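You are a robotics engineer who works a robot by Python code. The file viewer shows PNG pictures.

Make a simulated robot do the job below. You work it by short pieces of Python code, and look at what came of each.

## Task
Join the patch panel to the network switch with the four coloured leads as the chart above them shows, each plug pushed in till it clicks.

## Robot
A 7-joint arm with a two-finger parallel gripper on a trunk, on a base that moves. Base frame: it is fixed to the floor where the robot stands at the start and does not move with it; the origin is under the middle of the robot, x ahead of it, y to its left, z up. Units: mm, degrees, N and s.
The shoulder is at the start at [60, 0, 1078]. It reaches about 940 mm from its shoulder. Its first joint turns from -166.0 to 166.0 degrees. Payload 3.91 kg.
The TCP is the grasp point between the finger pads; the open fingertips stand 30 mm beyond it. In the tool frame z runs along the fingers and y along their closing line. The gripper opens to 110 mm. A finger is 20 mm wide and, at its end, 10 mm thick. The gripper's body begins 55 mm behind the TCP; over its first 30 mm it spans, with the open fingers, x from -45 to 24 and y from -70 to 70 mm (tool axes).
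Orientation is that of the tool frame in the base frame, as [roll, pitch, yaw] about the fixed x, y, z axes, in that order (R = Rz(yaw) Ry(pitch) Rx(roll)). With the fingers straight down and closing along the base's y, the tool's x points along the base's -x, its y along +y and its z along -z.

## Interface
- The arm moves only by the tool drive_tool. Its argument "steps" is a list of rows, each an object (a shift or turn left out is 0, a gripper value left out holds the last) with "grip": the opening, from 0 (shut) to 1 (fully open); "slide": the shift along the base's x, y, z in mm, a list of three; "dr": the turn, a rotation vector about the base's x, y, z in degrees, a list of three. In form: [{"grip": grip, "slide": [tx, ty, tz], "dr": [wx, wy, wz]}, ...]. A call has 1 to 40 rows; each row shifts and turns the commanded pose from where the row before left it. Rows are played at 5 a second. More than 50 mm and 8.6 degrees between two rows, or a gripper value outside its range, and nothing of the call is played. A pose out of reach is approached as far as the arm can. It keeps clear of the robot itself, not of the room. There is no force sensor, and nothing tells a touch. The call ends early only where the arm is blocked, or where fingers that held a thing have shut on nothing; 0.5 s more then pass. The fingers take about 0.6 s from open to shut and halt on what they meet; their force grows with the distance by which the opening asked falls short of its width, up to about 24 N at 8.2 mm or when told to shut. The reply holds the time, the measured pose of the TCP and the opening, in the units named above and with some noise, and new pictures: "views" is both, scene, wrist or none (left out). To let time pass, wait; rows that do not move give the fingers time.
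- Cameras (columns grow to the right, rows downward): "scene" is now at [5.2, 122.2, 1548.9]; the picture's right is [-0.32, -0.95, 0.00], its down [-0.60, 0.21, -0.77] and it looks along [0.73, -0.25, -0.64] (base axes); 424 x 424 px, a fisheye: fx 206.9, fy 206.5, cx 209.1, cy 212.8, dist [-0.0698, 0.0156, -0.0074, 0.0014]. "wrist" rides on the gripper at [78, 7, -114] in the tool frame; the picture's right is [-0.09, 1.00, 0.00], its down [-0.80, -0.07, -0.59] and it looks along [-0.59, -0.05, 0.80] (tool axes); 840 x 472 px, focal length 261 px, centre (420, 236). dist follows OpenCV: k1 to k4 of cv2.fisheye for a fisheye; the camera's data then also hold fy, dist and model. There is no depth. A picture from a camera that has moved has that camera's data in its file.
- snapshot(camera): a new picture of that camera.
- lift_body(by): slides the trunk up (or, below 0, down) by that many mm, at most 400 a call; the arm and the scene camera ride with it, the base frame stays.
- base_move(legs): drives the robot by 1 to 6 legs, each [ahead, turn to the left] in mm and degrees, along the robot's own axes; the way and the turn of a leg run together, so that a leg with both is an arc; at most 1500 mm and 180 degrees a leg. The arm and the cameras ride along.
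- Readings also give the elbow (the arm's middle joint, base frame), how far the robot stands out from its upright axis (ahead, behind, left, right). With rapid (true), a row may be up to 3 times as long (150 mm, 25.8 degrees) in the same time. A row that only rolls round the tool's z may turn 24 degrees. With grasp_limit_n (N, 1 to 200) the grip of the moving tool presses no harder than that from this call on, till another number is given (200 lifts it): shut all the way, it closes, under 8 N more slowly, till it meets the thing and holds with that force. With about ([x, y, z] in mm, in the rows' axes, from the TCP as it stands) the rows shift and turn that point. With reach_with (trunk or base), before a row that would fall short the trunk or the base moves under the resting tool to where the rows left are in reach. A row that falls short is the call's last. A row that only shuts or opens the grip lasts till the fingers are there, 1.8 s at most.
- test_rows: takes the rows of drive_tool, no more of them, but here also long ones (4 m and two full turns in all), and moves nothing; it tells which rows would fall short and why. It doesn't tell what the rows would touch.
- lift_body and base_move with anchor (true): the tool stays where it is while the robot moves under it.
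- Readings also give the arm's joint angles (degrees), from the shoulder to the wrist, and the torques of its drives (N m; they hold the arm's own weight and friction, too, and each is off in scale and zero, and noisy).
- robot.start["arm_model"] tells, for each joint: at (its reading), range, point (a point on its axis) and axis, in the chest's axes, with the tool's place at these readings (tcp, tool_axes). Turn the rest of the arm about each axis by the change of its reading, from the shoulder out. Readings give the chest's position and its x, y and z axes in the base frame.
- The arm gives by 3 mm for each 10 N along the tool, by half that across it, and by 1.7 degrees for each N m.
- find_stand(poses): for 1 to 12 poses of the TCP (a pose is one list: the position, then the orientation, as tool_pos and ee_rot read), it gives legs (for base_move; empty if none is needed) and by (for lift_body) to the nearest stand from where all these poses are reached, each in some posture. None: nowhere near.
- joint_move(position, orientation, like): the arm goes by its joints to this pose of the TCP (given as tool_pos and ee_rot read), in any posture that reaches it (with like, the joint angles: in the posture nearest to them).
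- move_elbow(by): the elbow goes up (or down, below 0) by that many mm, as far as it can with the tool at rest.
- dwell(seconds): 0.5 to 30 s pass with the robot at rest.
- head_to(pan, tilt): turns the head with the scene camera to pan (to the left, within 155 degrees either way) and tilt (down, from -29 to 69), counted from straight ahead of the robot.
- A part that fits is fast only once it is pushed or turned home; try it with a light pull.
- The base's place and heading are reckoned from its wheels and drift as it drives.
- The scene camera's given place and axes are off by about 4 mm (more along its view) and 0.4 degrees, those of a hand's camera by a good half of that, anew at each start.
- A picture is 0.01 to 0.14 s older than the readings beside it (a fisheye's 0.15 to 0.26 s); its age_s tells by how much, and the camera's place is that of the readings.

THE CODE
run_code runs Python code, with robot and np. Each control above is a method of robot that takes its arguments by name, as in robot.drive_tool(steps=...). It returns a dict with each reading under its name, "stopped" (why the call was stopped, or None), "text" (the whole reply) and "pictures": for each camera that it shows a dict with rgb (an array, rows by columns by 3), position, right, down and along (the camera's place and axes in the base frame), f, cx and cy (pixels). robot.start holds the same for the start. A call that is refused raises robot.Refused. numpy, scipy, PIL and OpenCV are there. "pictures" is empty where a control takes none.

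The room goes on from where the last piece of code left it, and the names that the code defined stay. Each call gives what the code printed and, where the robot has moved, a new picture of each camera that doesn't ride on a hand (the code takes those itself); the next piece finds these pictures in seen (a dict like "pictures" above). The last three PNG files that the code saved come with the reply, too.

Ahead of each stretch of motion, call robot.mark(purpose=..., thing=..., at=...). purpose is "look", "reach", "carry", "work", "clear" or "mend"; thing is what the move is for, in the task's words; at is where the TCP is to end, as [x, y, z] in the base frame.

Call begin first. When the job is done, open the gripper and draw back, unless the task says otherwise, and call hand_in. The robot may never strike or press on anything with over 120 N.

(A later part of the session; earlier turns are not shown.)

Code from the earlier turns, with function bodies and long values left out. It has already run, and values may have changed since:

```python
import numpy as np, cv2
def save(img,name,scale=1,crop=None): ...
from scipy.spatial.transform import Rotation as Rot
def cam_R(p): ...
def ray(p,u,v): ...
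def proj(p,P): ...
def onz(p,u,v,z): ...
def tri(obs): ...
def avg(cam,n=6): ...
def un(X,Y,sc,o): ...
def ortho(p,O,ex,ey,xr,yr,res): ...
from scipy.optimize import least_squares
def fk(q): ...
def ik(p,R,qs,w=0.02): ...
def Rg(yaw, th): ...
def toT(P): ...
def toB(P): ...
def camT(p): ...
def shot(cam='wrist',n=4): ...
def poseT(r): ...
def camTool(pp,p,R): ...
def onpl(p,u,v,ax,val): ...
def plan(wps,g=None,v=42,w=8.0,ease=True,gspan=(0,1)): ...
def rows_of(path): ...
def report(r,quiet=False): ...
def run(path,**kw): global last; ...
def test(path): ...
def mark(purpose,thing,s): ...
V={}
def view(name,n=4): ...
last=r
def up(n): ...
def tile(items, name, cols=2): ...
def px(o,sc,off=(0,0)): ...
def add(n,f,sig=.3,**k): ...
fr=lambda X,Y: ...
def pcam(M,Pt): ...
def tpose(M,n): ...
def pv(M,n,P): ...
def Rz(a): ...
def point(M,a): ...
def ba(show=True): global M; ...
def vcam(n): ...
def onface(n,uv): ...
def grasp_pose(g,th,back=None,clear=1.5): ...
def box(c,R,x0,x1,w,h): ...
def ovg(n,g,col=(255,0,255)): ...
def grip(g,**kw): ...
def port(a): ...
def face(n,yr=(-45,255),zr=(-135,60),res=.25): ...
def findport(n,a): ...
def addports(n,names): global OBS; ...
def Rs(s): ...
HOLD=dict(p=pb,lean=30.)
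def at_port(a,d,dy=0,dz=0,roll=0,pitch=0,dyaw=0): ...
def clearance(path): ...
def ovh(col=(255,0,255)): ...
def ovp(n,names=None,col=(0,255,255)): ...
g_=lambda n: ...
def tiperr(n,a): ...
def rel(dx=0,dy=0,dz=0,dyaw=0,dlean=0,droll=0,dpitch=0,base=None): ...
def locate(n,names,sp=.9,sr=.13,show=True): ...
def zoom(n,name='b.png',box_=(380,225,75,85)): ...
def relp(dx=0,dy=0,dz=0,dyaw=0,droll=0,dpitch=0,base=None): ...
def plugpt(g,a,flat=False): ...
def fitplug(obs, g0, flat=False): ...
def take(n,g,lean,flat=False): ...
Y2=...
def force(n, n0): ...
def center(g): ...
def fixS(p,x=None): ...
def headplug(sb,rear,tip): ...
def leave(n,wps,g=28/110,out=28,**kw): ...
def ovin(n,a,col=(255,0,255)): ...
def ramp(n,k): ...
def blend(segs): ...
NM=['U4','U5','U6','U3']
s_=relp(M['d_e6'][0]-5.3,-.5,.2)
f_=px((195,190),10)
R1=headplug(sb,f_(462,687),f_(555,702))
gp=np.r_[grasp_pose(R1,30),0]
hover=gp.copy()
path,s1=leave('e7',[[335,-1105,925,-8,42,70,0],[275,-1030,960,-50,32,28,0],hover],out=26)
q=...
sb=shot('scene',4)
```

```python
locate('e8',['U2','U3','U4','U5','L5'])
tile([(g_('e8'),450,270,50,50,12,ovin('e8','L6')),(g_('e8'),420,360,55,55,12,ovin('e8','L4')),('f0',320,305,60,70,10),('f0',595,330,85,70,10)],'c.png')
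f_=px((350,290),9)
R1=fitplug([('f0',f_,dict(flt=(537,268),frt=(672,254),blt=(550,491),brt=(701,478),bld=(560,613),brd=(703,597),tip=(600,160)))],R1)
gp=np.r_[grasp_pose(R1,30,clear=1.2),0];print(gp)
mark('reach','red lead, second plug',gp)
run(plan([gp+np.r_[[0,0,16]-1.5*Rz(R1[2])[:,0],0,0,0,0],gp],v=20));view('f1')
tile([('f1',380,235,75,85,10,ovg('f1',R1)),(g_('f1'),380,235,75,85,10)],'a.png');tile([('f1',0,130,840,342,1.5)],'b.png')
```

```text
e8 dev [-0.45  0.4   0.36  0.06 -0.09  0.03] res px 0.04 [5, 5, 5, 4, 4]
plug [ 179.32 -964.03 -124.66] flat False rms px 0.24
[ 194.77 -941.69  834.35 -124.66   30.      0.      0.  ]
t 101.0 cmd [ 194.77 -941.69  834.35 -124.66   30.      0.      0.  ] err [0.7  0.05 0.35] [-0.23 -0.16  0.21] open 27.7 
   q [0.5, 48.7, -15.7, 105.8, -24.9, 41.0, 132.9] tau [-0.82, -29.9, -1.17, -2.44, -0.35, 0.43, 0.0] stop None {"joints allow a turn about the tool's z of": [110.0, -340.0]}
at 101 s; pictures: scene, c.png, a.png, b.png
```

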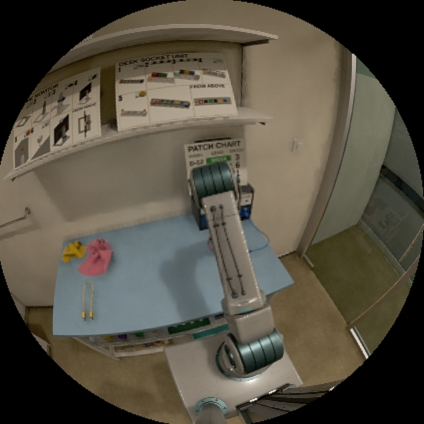

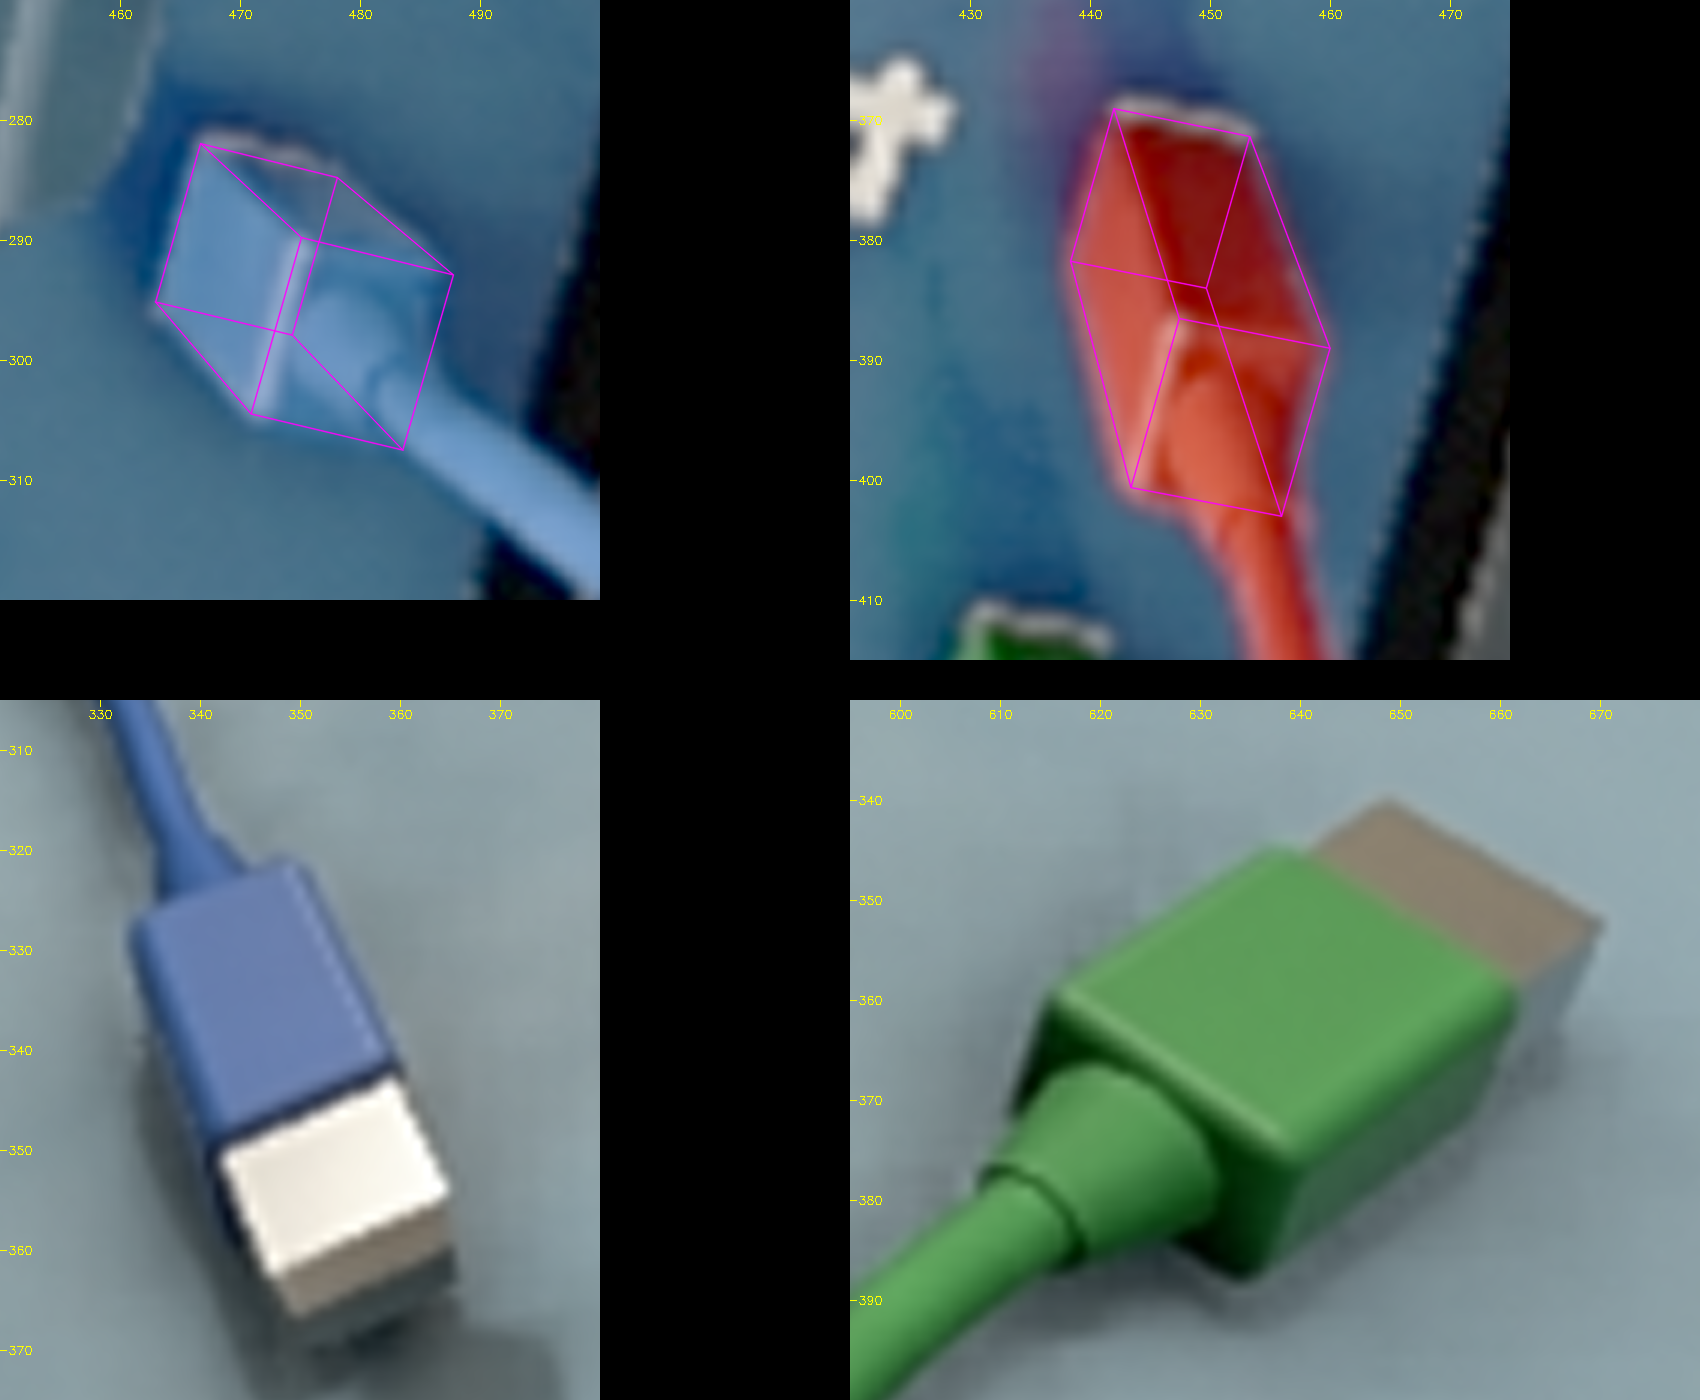

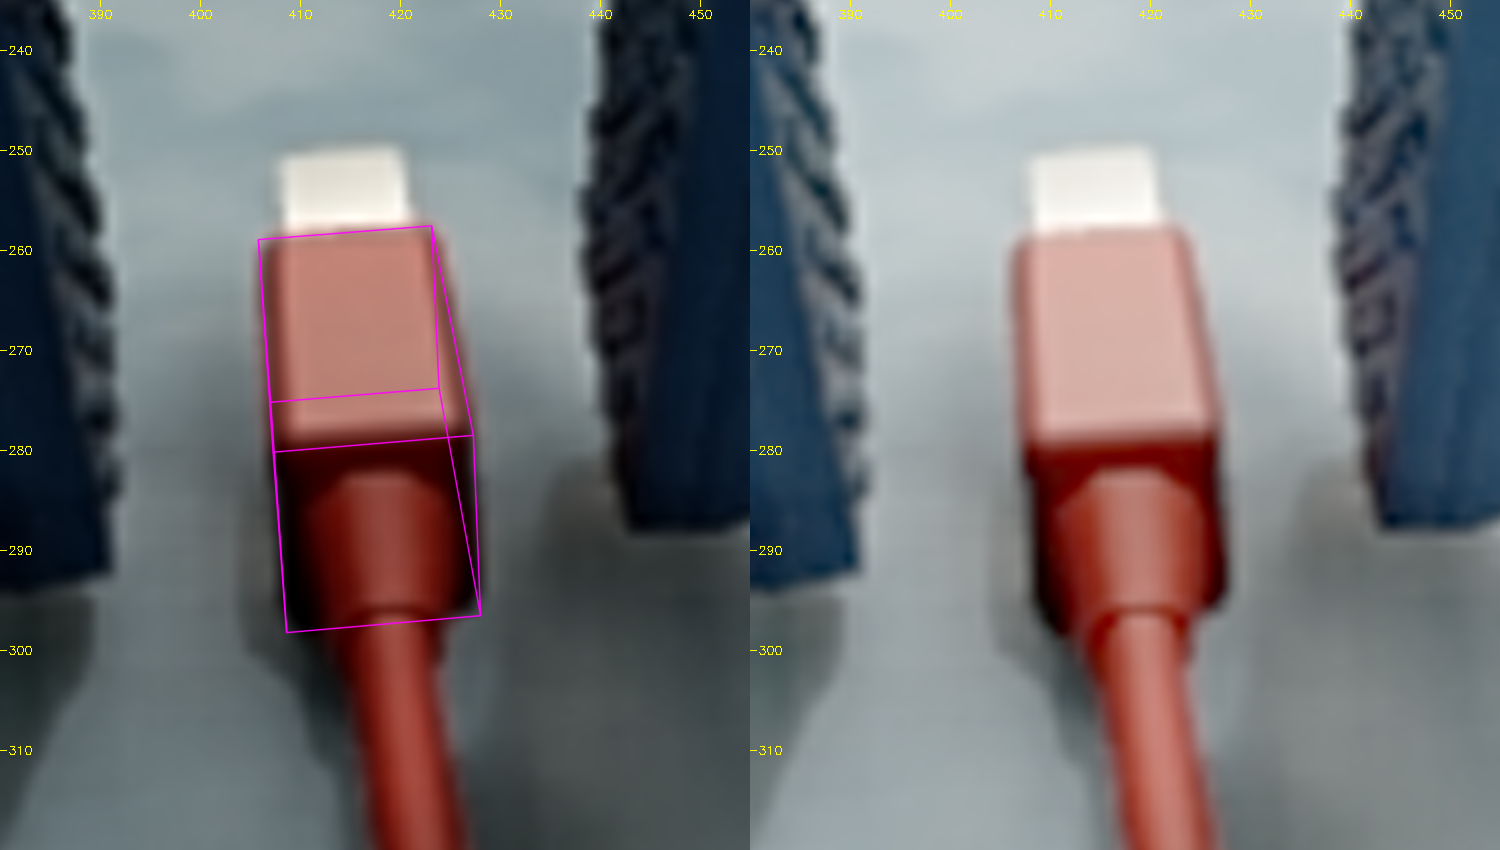

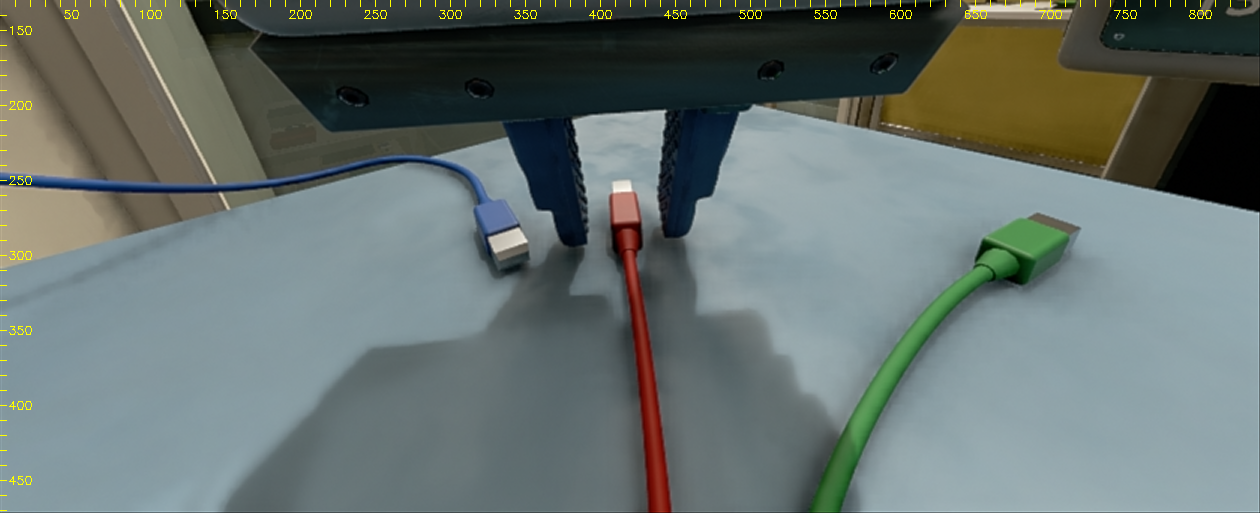

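```python
grip(0);view('f2');take('f1',R1,30)
KU=dict(roll=-90.,pitch=.3)
pa=plan([[200,-946,872,-116,30,0,0],[270,-1000,945,-50,30,-30,0],at_port('U6',50,dy=.6,dz=6,**KU),at_port('U6',30,dy=.6,dz=.3,**KU)],v=38)
pa+=[(at_port('U6',d,dy=.6,**KU),0.) for d in(23,19)]
test(pa);clearance(pa)
mark('carry','red lead to panel port D-17',at_port('U6',15,**KU))
run(pa);view('f3');sb=shot('scene',3)
tile([(sb['rgb'],170,150,150,170,5)],'a.png');tile([('f3',0,0,840,472,2,ovp('f3'))],'b.png');zoom('f3','c.png')
```

```text
t 101.6 cmd [ 194.77 -941.69  834.35 -124.66   30.      0.      0.  ] err [ 0.66 -0.04  0.35] [-0.15 -0.21 -0.29] open 11.3 
   q [0.6, 48.7, -15.7, 105.6, -24.6, 41.3, 133.1] tau [-0.95, -28.96, -1.05, -2.9, -0.31, 0.53, -0.06] stop None {"joints allow a turn about the tool's z of": [110.0, -340.0]}
in hand [ 27.13  -0.04 -26.2 ]
25 every row is in reach
min clear bench(body,wrist,cam) face(body,wrist,cam) [ 15.81  74.53  87.71  26.39  89.71 141.63]
t 107.0 cmd [  385.17 -1045.1    935.16    -1.13    30.     -90.       0.3 ] err [ 0.51  0.35 -0.16] [ 0.07 -0.03 -0.17] open 11.3 
   q [-7.9, 64.6, -28.5, 94.5, -116.3, 56.2, 82.0] tau [-0.75, -32.96, -3.0, -2.83, -0.07, 1.12, -0.03] stop None {"joints allow a turn about the tool's z of": [130.0, -350.0]}
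at 107 s; pictures: scene, a.png, b.png, c.png
```

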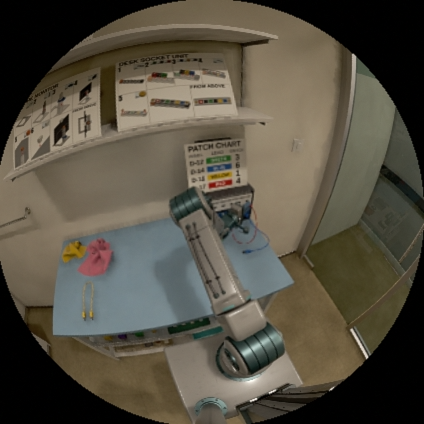

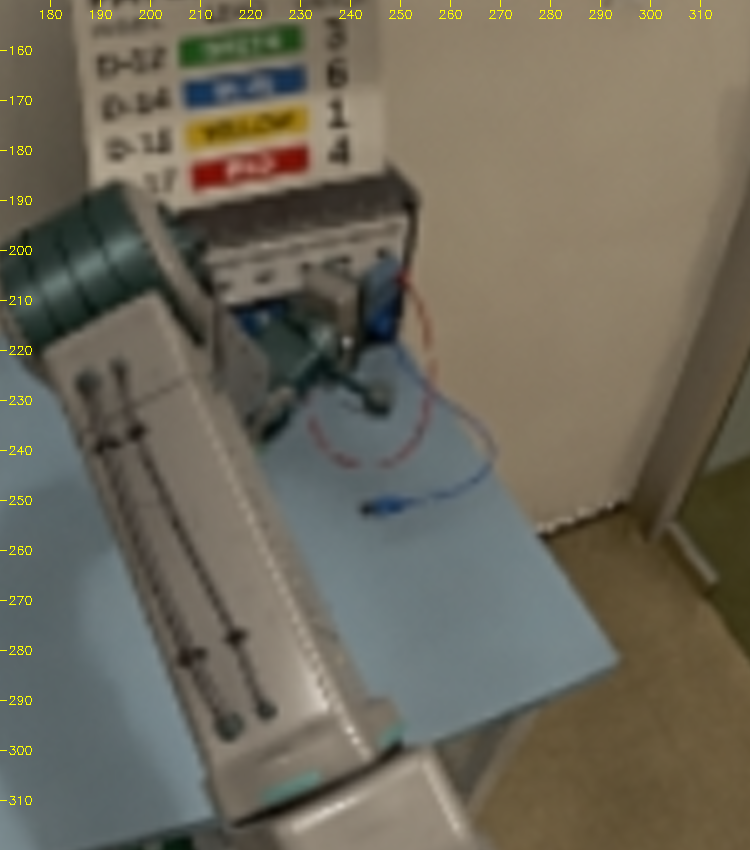

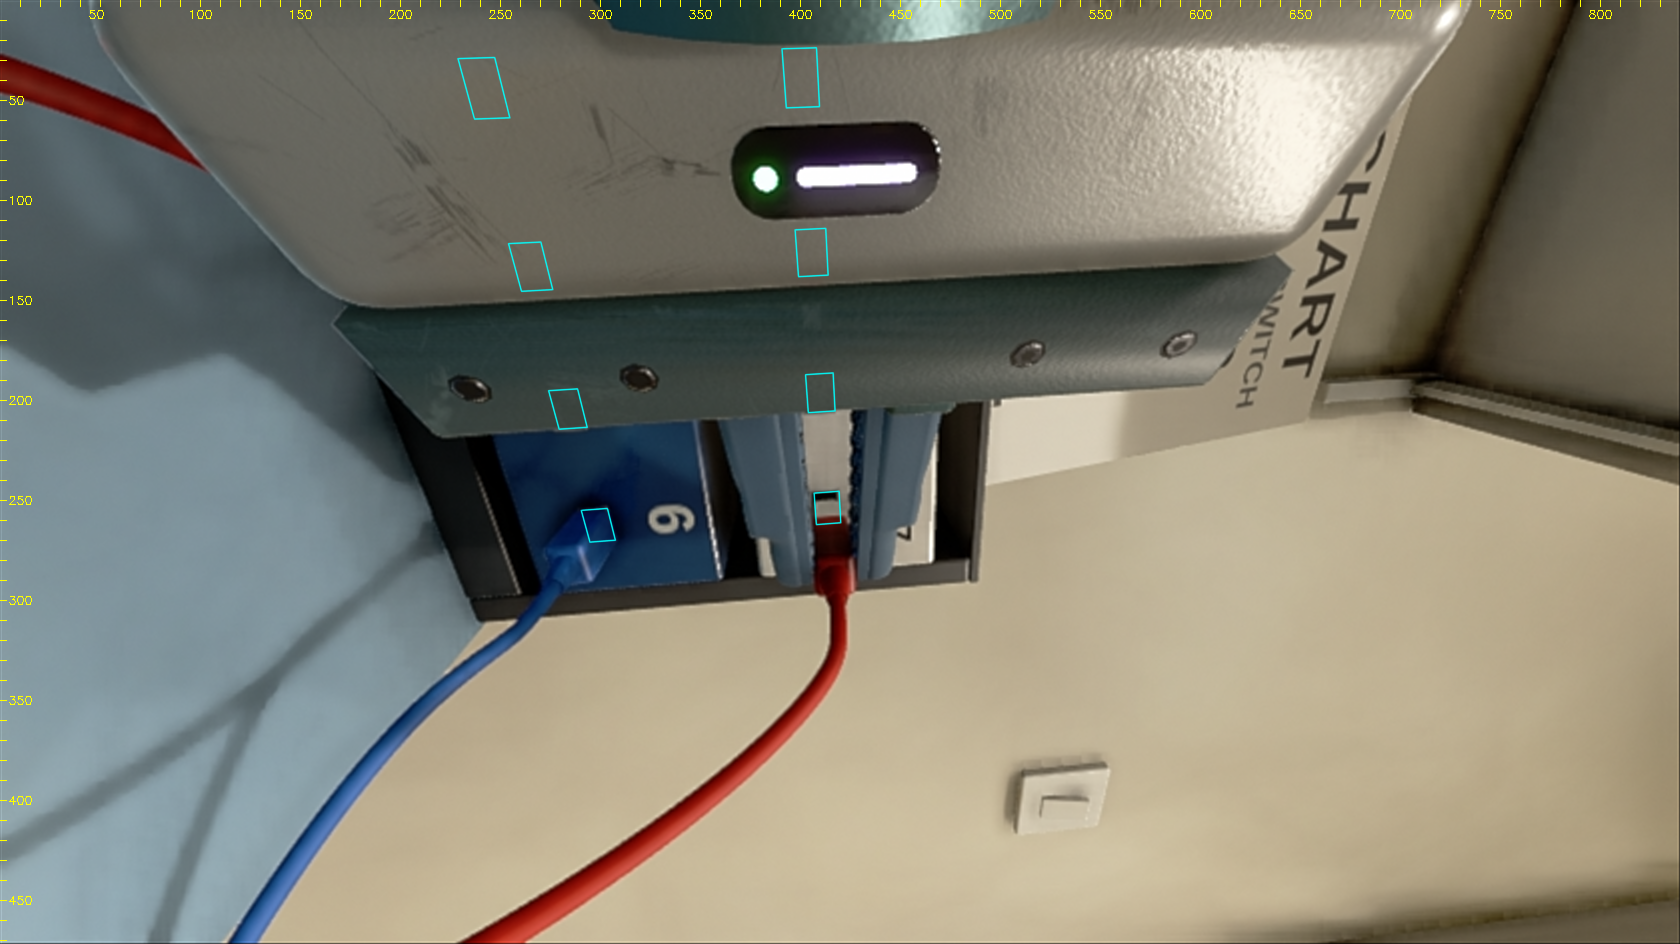

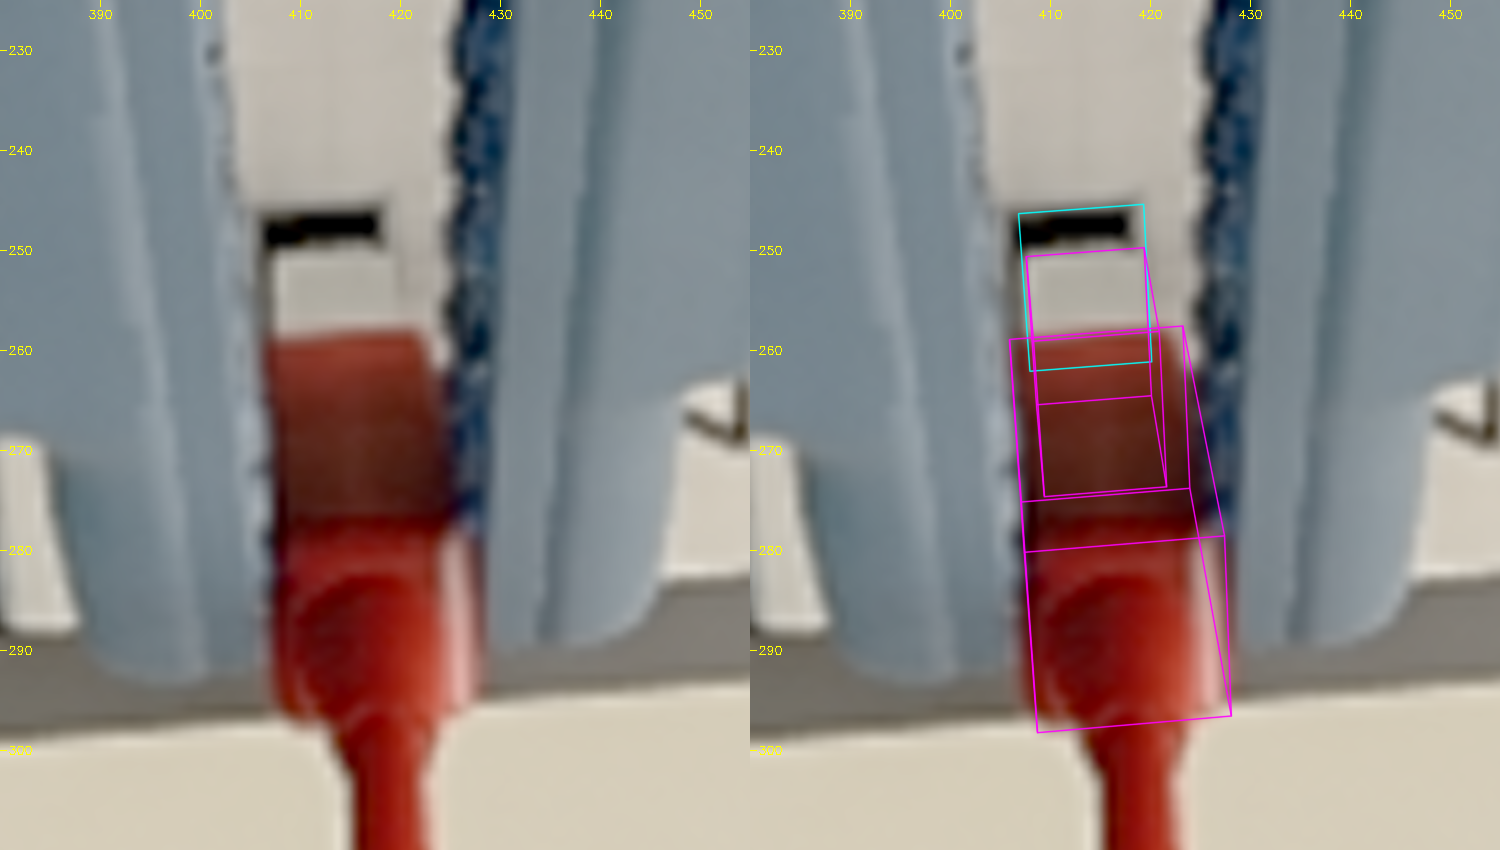

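```python
def byread(n):
    p,R=V[n]['read'];s_=V[n]['cmd'];M['d_'+n]=np.r_[p-s_[:3],Rot.from_matrix(R@Rs(s_).T).as_rotvec(degrees=True)]
mark('work','red plug into panel port D-17',relp(18.5))
run(plan([relp(3,0,-.45),relp(10.5,0,-.45)],v=3));view('f4')
byread('f4');e=tiperr('f4','U6');F=force('f4','f3');zoom('f4')
if F[0]<8:
    run(plan([relp(17.5)],v=3.5));view('f5')
    byread('f5');e=tiperr('f5','U6');force('f5','f3');zoom('f5','c.png')
```

```text
t 108.5 cmd [  395.67 -1045.31   934.71    -1.13    30.     -90.       0.3 ] err [-2.65  0.42  0.49] [ 0.07 -0.03 -0.17] open 11.3 
   q [-7.5, 65.3, -28.3, 92.4, -115.3, 55.7, 80.4] tau [-1.64, -34.08, -3.07, -4.13, -0.65, 1.14, -0.08] stop None {"joints allow a turn about the tool's z of": [100.0, -260.0]}
tip rel port [ 2.49  0.89 -0.08] axis deg [-0.12 -0.26]
force N [ 3.37 -0.4   0.55]
t 110.1 cmd [  413.16 -1045.65   934.71    -1.13    30.     -90.       0.3 ] err [-9.47  1.38  0.39] [-0.1  -0.12 -1.27] open 11.3 
   q [-7.1, 66.3, -27.8, 89.1, -112.6, 55.2, 77.2] tau [-4.12, -36.62, -2.52, -8.11, -4.2, 0.36, -0.08] stop None {"joints allow a turn about the tool's z of": [140.0, -260.0]}
tip rel port [12.64  0.93 -0.03] axis deg [-1.22 -0.16]
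force N [21.71 -3.82 -0.19]
at 110 s; pictures: scene, b.png, c.png
```

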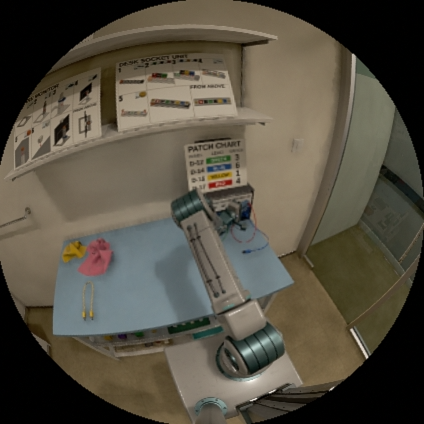

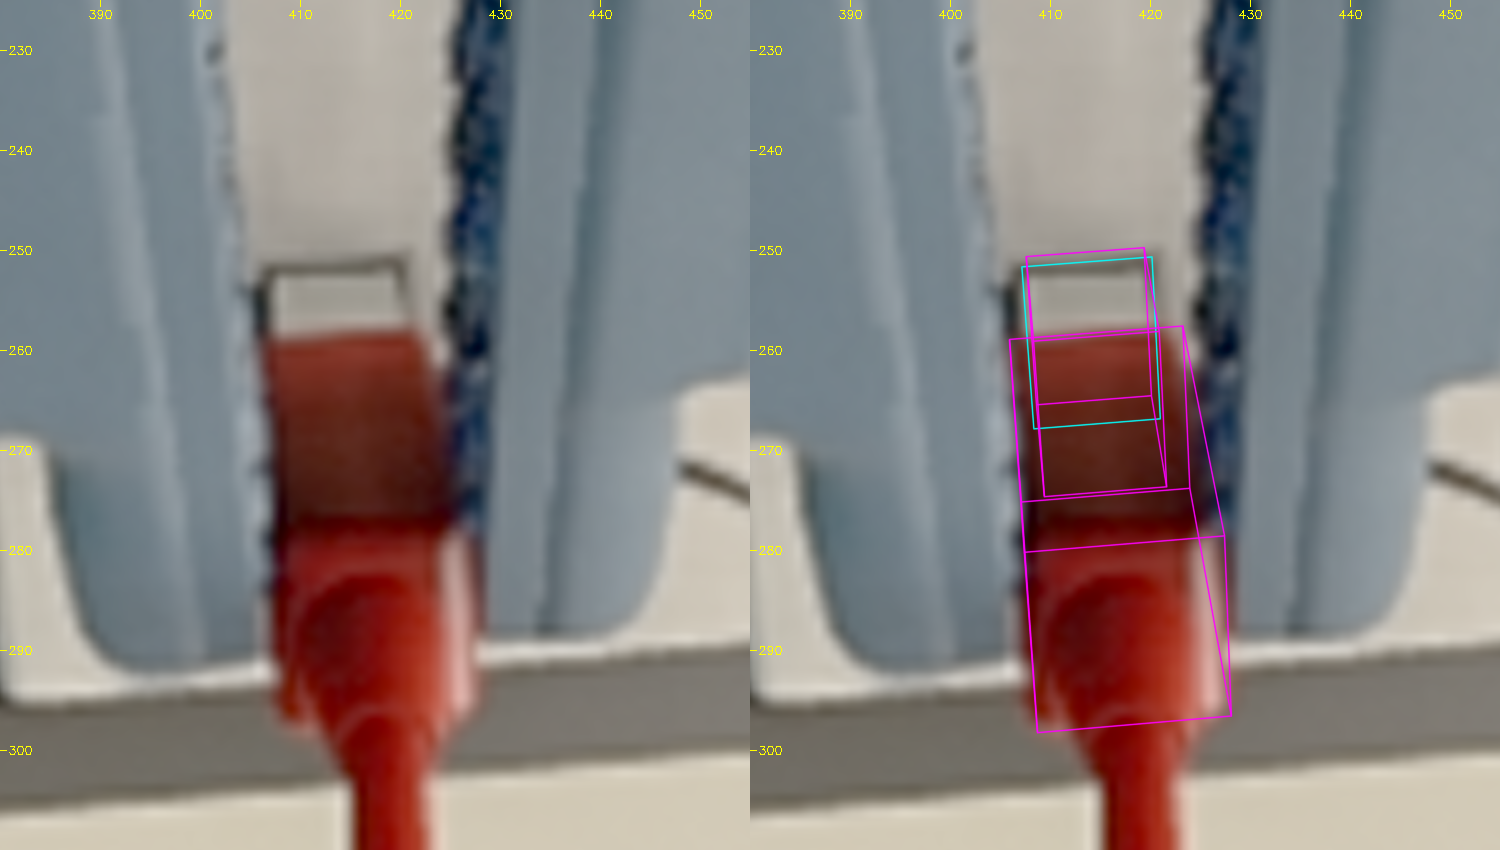

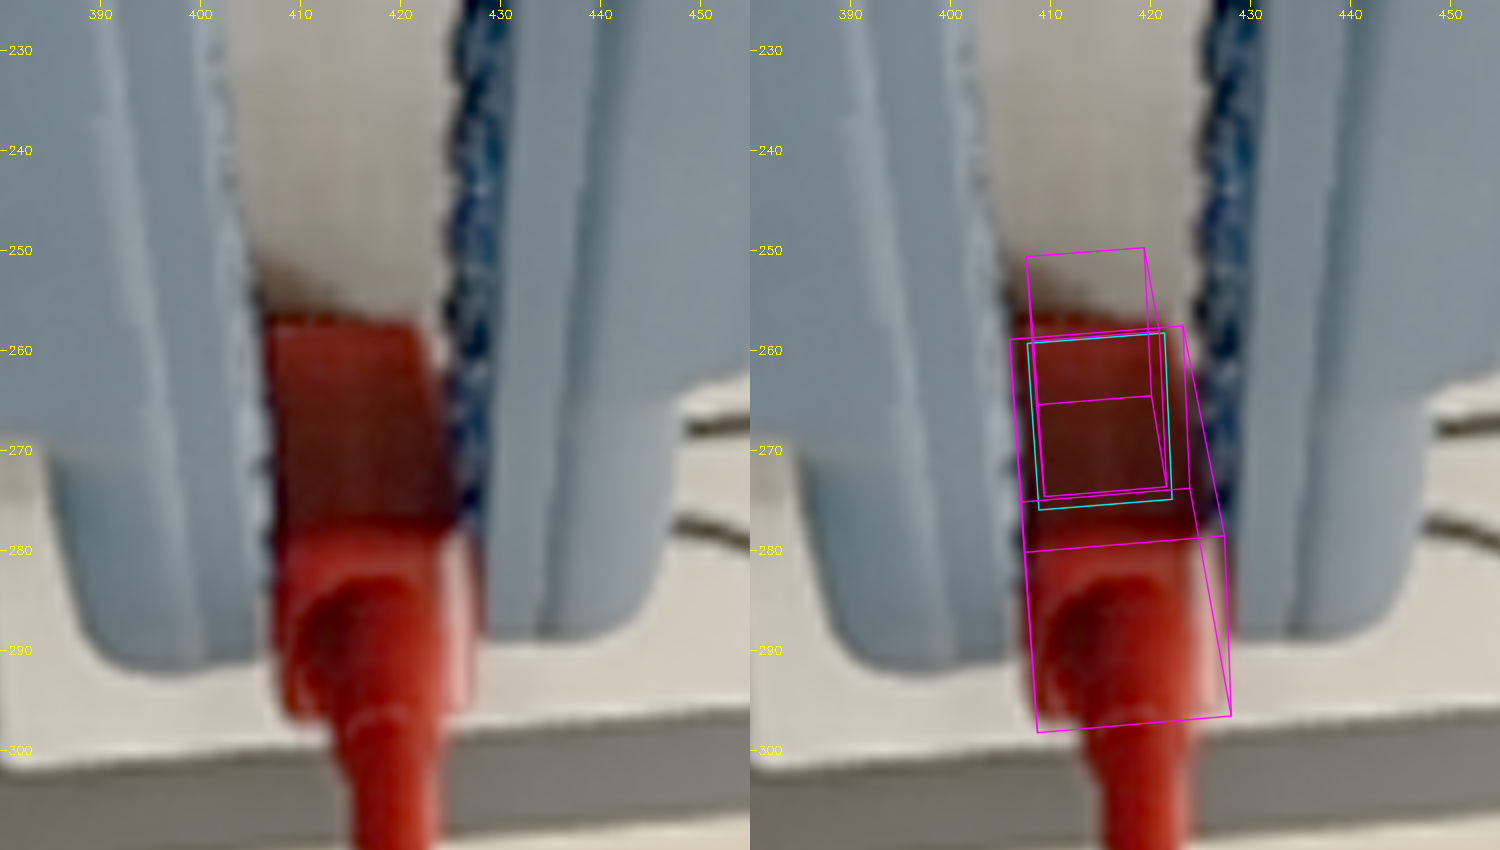

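```python
s_=relp(-14.2,.4,.2)
mark('work','red plug: light pull to check the latch',s_)
run(plan([s_],v=6));view('f6')
byread('f6');e=tiperr('f6','U6');force('f6','f3');zoom('f6')
gp=np.r_[grasp_pose(Y2,30),0];hover=gp.copy();hover[:3]+=[0,0,45]-6*Rz(Y2[2])[:,0]
path,s1=leave('f6',[[350,-965,965,5,30,-78,0],[260,-620,985,80,30,-28,0],hover],out=26,v=45)
def ikpath(path,step=3):
    q=np.array(last['joint angles'])
    for i,(s,g) in enumerate(path):
        q,e=ik(s[:3]-[-293,-745.3,last['chest position'][2]],Rs(s),q)
        if i%step==0 or i==len(path)-1: print(i,s[:6].round(),q.round(),round(e,1))
ikpath(path)
```

```text
t 111.1 cmd [  398.98 -1044.97   934.91    -1.13    30.     -90.       0.3 ] err [ 2.62  0.25 -0.01] [-0.06  0.01  0.03] open 11.3 
   q [-7.2, 65.7, -28.2, 90.9, -115.2, 55.2, 79.6] tau [-0.29, -33.08, -2.94, -1.8, 0.92, 1.25, -0.08] stop None {"joints allow a turn about the tool's z of": [100.0, -260.0]}
tip rel port [11.16  1.36 -0.35] axis deg [ 0.08 -0.3 ]
force N [-5.09  1.27  0.21]
min clear bench(body,wrist,cam) face(body,wrist,cam) [ 46.5   74.31 104.46  18.38  81.74 144.22]
29 every row is in reach
0 [  401. -1045.   935.    -1.    30.   -90.] [  -7.   66.  -28.   91. -115.   55.   79.] 0.0
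3 [  375. -1002.   943.    -0.    30.   -88.] [ -11.   61.  -27.  100. -116.   57.   83.] 0.0
6 [ 330. -911.  971.   13.   30.  -69.] [ -13.   41.  -20.  120. -132.   48.   95.] 0.0
9 [ 306. -822.  979.   31.   30.  -54.] [  -9.   29.  -11.  130. -153.   38.  104.] 0.0
12 [ 289. -738.  983.   51.   30.  -42.] [  24.   25.   28.  132. -164.   25.   96.] 0.0
15 [ 269. -654.  985.   72.   30.  -31.] [  38.   30.   49.  128. -164.    7.   82.] 0.0
18 [ 242. -563.  982.   93.   30.  -23.] [  30.   33.   50.  121. -164.  -11.   74.] 0.0
21 [ 212. -474.  966.  115.   30.  -15.] [  12.   37.   41.  110. -164.  -29.   68.] 0.0
24 [ 180. -386.  940.  138.   30.   -8.] [ -10.   44.   28.   96. -164.  -47.   61.] 0.0
27 [ 146. -299.  907.  160.   30.   -3.] [ -31.   54.   16.   76. -164.  -64.   52.] 0.0
30 [ 120. -237.  880.  177.   30.    0.] [ -44.   65.    8.   56. -164.  -79.   46.] 0.0
at 111 s; pictures: scene, b.png
```

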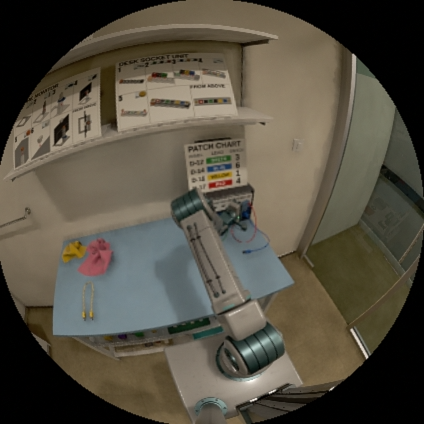

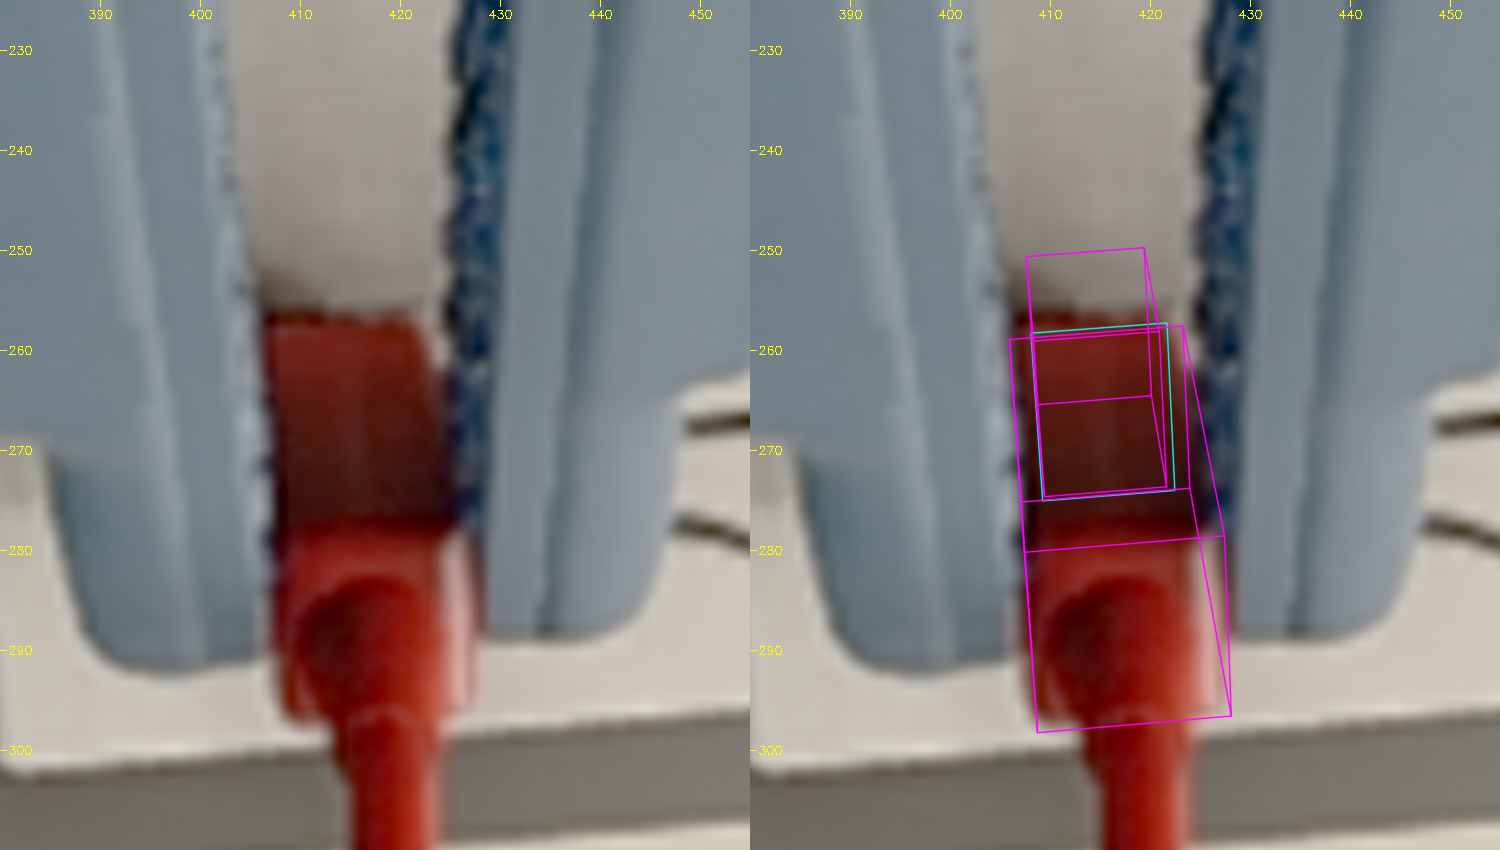

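```python
run(plan([relp(-2.2)],v=6));view('f7')
byread('f7');e=tiperr('f7','U6');force('f7','f3');tile([(g_(n),380,225,75,85,8) for n in('f5','f7')],'b.png')
for wp in ([[345,-975,965,0,30,-72,0],[290,-760,985,20,30,-15,0]],[[350,-965,960,8,30,-80,0],[270,-720,960,85,32,-30,0]]):
    path,s1=leave('f7',wp+[hover],out=26,v=45);ikpath(path)
```

```text
t 111.5 cmd [  396.78 -1044.93   934.91    -1.13    30.     -90.       0.3 ] err [3.38 0.66 1.19] [ 0.07 -0.03  0.33] open 11.3 
   q [-7.2, 65.5, -28.3, 91.4, -115.7, 55.2, 80.1] tau [0.57, -32.23, -3.19, -1.11, 1.68, 1.4, -0.08] stop None {"joints allow a turn about the tool's z of": [100.0, -260.0]}
tip rel port [9.84 2.   0.82] axis deg [ 0.38 -0.26]
force N [-8.63  1.42  0.46]
min clear bench(body,wrist,cam) face(body,wrist,cam) [ 46.5   74.31 104.46  19.74  83.1  150.9 ]
33 every row is in reach
0 [  400. -1045.   935.    -1.    30.   -90.] [  -7.   66.  -28.   91. -115.   55.   80.] 0.0
3 [  372. -1004.   942.    -1.    30.   -87.] [ -11.   60.  -27.  100. -115.   56.   82.] 0.0
6 [ 334. -949.  970.    1.   30.  -63.] [ -11.   42.  -21.  113. -114.   41.   85.] 0.0
9 [ 316. -880.  979.    6.   30.  -40.] [  -9.   30.  -16.  119. -110.   22.   84.] 0.0
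12 [ 298. -794.  984.   16.   30.  -19.] [  4.  23.   1. 121. -78.   7.  53.] 0.1
15 [ 263. -668.  982.   35.   30.  -10.] [ 24.  24.  36. 125. -62.   8.  27.] 0.0
18 [ 232. -565.  972.   58.   30.   -6.] [ 33.  36.  59. 123. -58.  16.   7.] 0.0
21 [ 206. -482.  958.   82.   30.   -3.] [ 29.  52.  69. 117. -55.  28. -14.] 0.0
24 [ 183. -412.  941.  105.   30.   -2.] [ 20.  65.  75. 107. -53.  43. -36.] 0.0
27 [ 161. -349.  923.  129.   30.   -1.] [  9.  75.  77.  94. -50.  58. -57.] 0.0
30 [ 141. -292.  903.  152.   30.   -0.] [ -5.  81.  79.  78. -49.  73. -78.] 0.0
33 [ 123. -243.  883.  174.   30.   -0.] [-19.  86.  79.  59. -50.  87. -99.] 0.0
34 [ 120. -237.  880.  177.   30.    0.] [ -22.   86.   78.   56.  -51.   89. -103.] 0.0
min clear bench(body,wrist,cam) face(body,wrist,cam) [ 46.5   74.31 104.46  19.86  83.22 134.66]
29 every row is in reach
0 [  400. -1045.   935.    -1.    30.   -90.] [  -7.   66.  -28.   91. -115.   55.   80.] 0.0
3 [  373. -1001.   942.     1.    30.   -88.] [ -11.   61.  -27.  101. -117.   57.   84.] 0.0
6 [ 333. -925.  960.   17.   30.  -72.] [ -11.   44.  -21.  121. -142.   52.  100.] 0.0
9 [ 312. -866.  960.   36.   31.  -58.] [  22.   34.   14.  130. -164.   48.   94.] 0.0
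12 [ 297. -814.  960.   55.   31.  -45.] [  60.   44.   56.  130. -164.   29.   65.] 0.0
15 [ 280. -753.  960.   76.   32.  -34.] [  60.   44.   59.  125. -164.    3.   57.] 0.0
18 [ 254. -670.  958.   97.   32.  -25.] [  48.   41.   53.  120. -164.  -18.   54.] 0.0
21 [ 222. -567.  945.  119.   32.  -16.] [  26.   41.   43.  112. -164.  -34.   52.] 0.0
24 [ 186. -450.  923.  141.   31.   -9.] [  -2.   44.   29.  100. -164.  -48.   50.] 0.0
27 [ 148. -327.  898.  162.   31.   -3.] [ -29.   53.   16.   80. -164.  -63.   48.] 0.0
30 [ 120. -237.  880.  177.   30.    0.] [ -44.   65.    8.   56. -164.  -79.   46.] 0.0
at 111 s; pictures: scene, b.png
```

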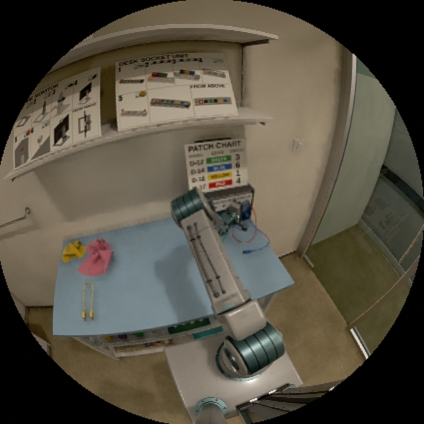

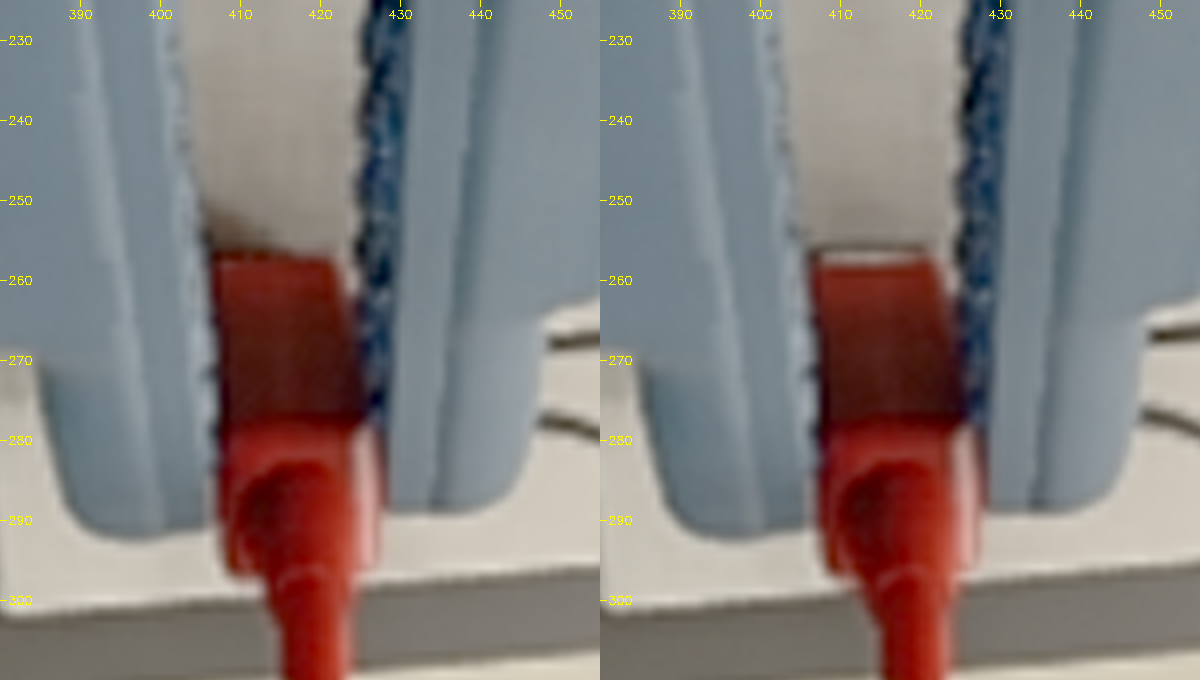

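```python
def tipq(n,pb):
    p,R,_=fk(np.array(V[n]['q']));return p+R@pb
for seq in(['c5','c6','c7','c8','c9','c10'],['d6','d7','d8'],['e5','e6','e7'],['f3','f4','f5','f6','f7']):
    print([(n,(tipq(n,HOLD['p'])-tipq(seq[0],HOLD['p'])).round(1).tolist()) for n in seq])
for n in('c5','c6','c7','c8','c9','c10'): force(n,'c1')
def track(n0,n1,pts,h=9):
    out=[]
    A=g_(n0).mean(2).astype(np.uint8);B=g_(n1).mean(2).astype(np.uint8)
    p1,st,er=cv2.calcOpticalFlowPyrLK(A,B,np.float32(pts),None,winSize=(2*h+1,2*h+1),maxLevel=1)
    return p1
tile([('f5',180,170,360,200,4),('f7',180,170,360,200,4)],'a.png',1)
```

```text
[('c5', [0.0, 0.0, 0.0]), ('c6', [5.0, 0.1, -0.9]), ('c7', [11.7, 0.5, -1.2]), ('c8', [11.8, -0.3, -1.7]), ('c9', [8.8, -1.1, 0.6]), ('c10', [8.3, -0.8, 0.3])]
[('d6', [0.0, 0.0, 0.0]), ('d7', [9.5, -0.3, -2.6]), ('d8', [6.5, -0.5, 0.5])]
[('e5', [0.0, 0.0, 0.0]), ('e6', [9.9, -1.1, -2.0]), ('e7', [5.6, -2.2, -0.2])]
[('f3', [0.0, 0.0, 0.0]), ('f4', [8.3, -1.2, -0.7]), ('f5', [19.7, -0.9, -1.6]), ('f6', [16.2, -1.2, -0.1]), ('f7', [14.5, -1.9, 0.4])]
force N [ 5.46 -2.23 -0.84]
force N [ 9.81 -3.74 -1.51]
force N [22.03 -3.84  0.14]
force N [26.88 -3.49  0.09]
force N [-4.02  0.79  2.23]
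force N [-10.38   1.69   2.44]
at 111 s; pictures: a.png
```

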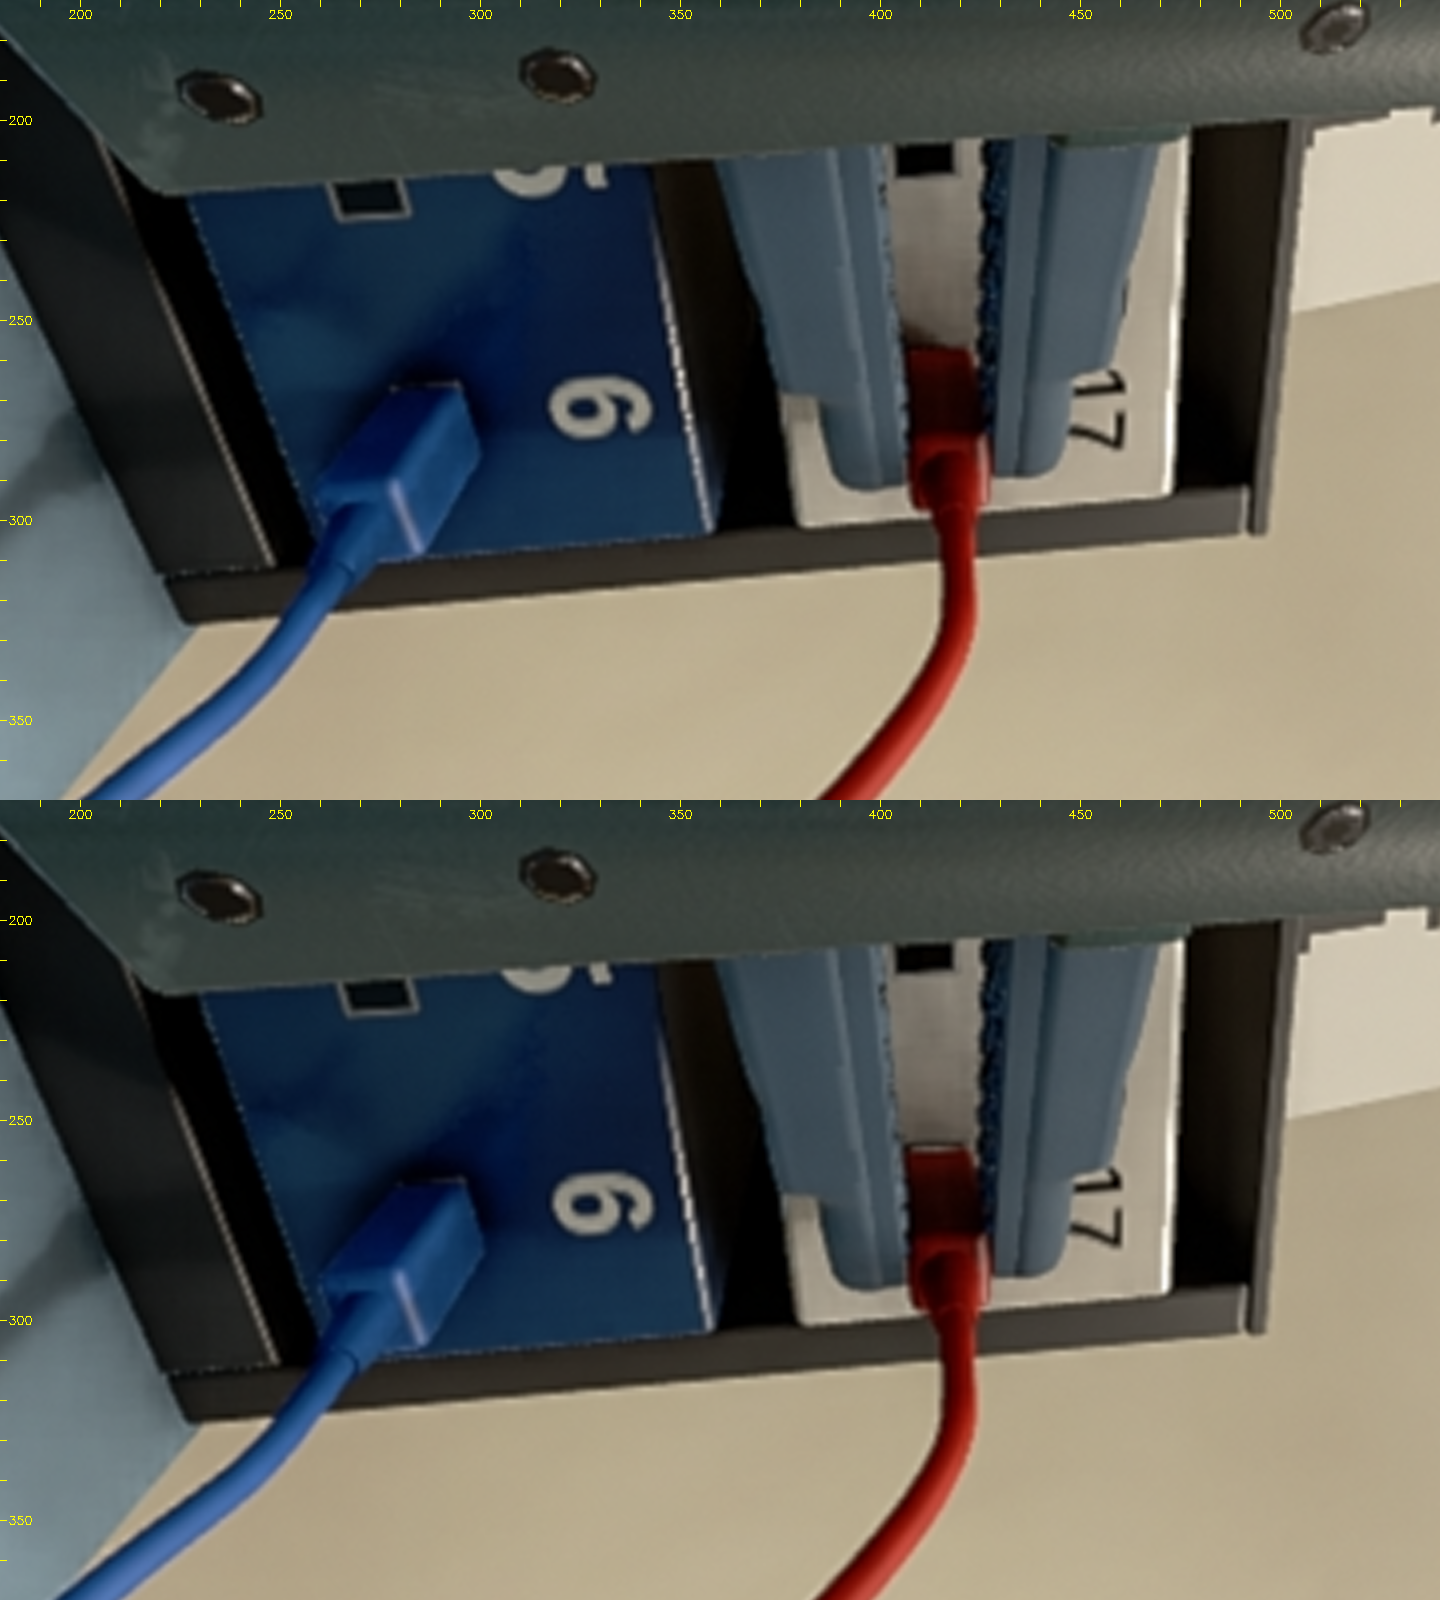

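```python
def relocate(n0,n1,pts):
    K=Rz(M['rack'][3]);P=np.array([M['rack'][:3]+K@onface(n0,p) for p in pts]);uv=track(n0,n1,pts,5)
    byread(n1);d0=M['d_'+n1].copy()
    def f(d):
        M['d_'+n1]=d;return np.r_[((pv(M,n1,P)-uv)/.15).ravel(),(d-d0)[:3]/1.5,(d-d0)[3:]/.15]
    s=least_squares(f,d0,loss='soft_l1');M['d_'+n1]=s.x;print(n1,s.x,(s.fun[:-6]*.15).round(1))
pts=[(264,224),(282,223),(322,268),(337,275),(325,277),(457,277),(457,265),(380,301),(472,293),(357,302)]
tiperr('f5','U6')
for n in('f6','f7'): relocate('f5',n,pts);tiperr(n,'U6')
```

```text
tip rel port [12.64  0.93 -0.03] axis deg [-1.22 -0.16]
f6 [ 3.91  0.04  0.29 -0.03 -0.03 -0.02] [ 0.  -0.2  0.   0.1 -0.  -0.   0.   0.1 -0.   0.  -0.   0.  -0.1  0.  -0.1  0.1  0.1 -0.   0.1 -0. ]
tip rel port [12.43  1.14 -0.03] axis deg [ 0.04 -0.25]
f7 [ 4.42  0.25  0.28 -0.09 -0.07  0.34] [ 0.   0.1  0.   0.1 -0.  -0.1 -0.  -0.  -0.1  0.   0.  -0.  -0.  -0.1 -0.2  0.   0.1  0.1  0.1 -0.2]
tip rel port [10.89  1.62  0.01] axis deg [ 0.4  -0.22]
at 111 s; pictures: none, as the robot has not moved
```

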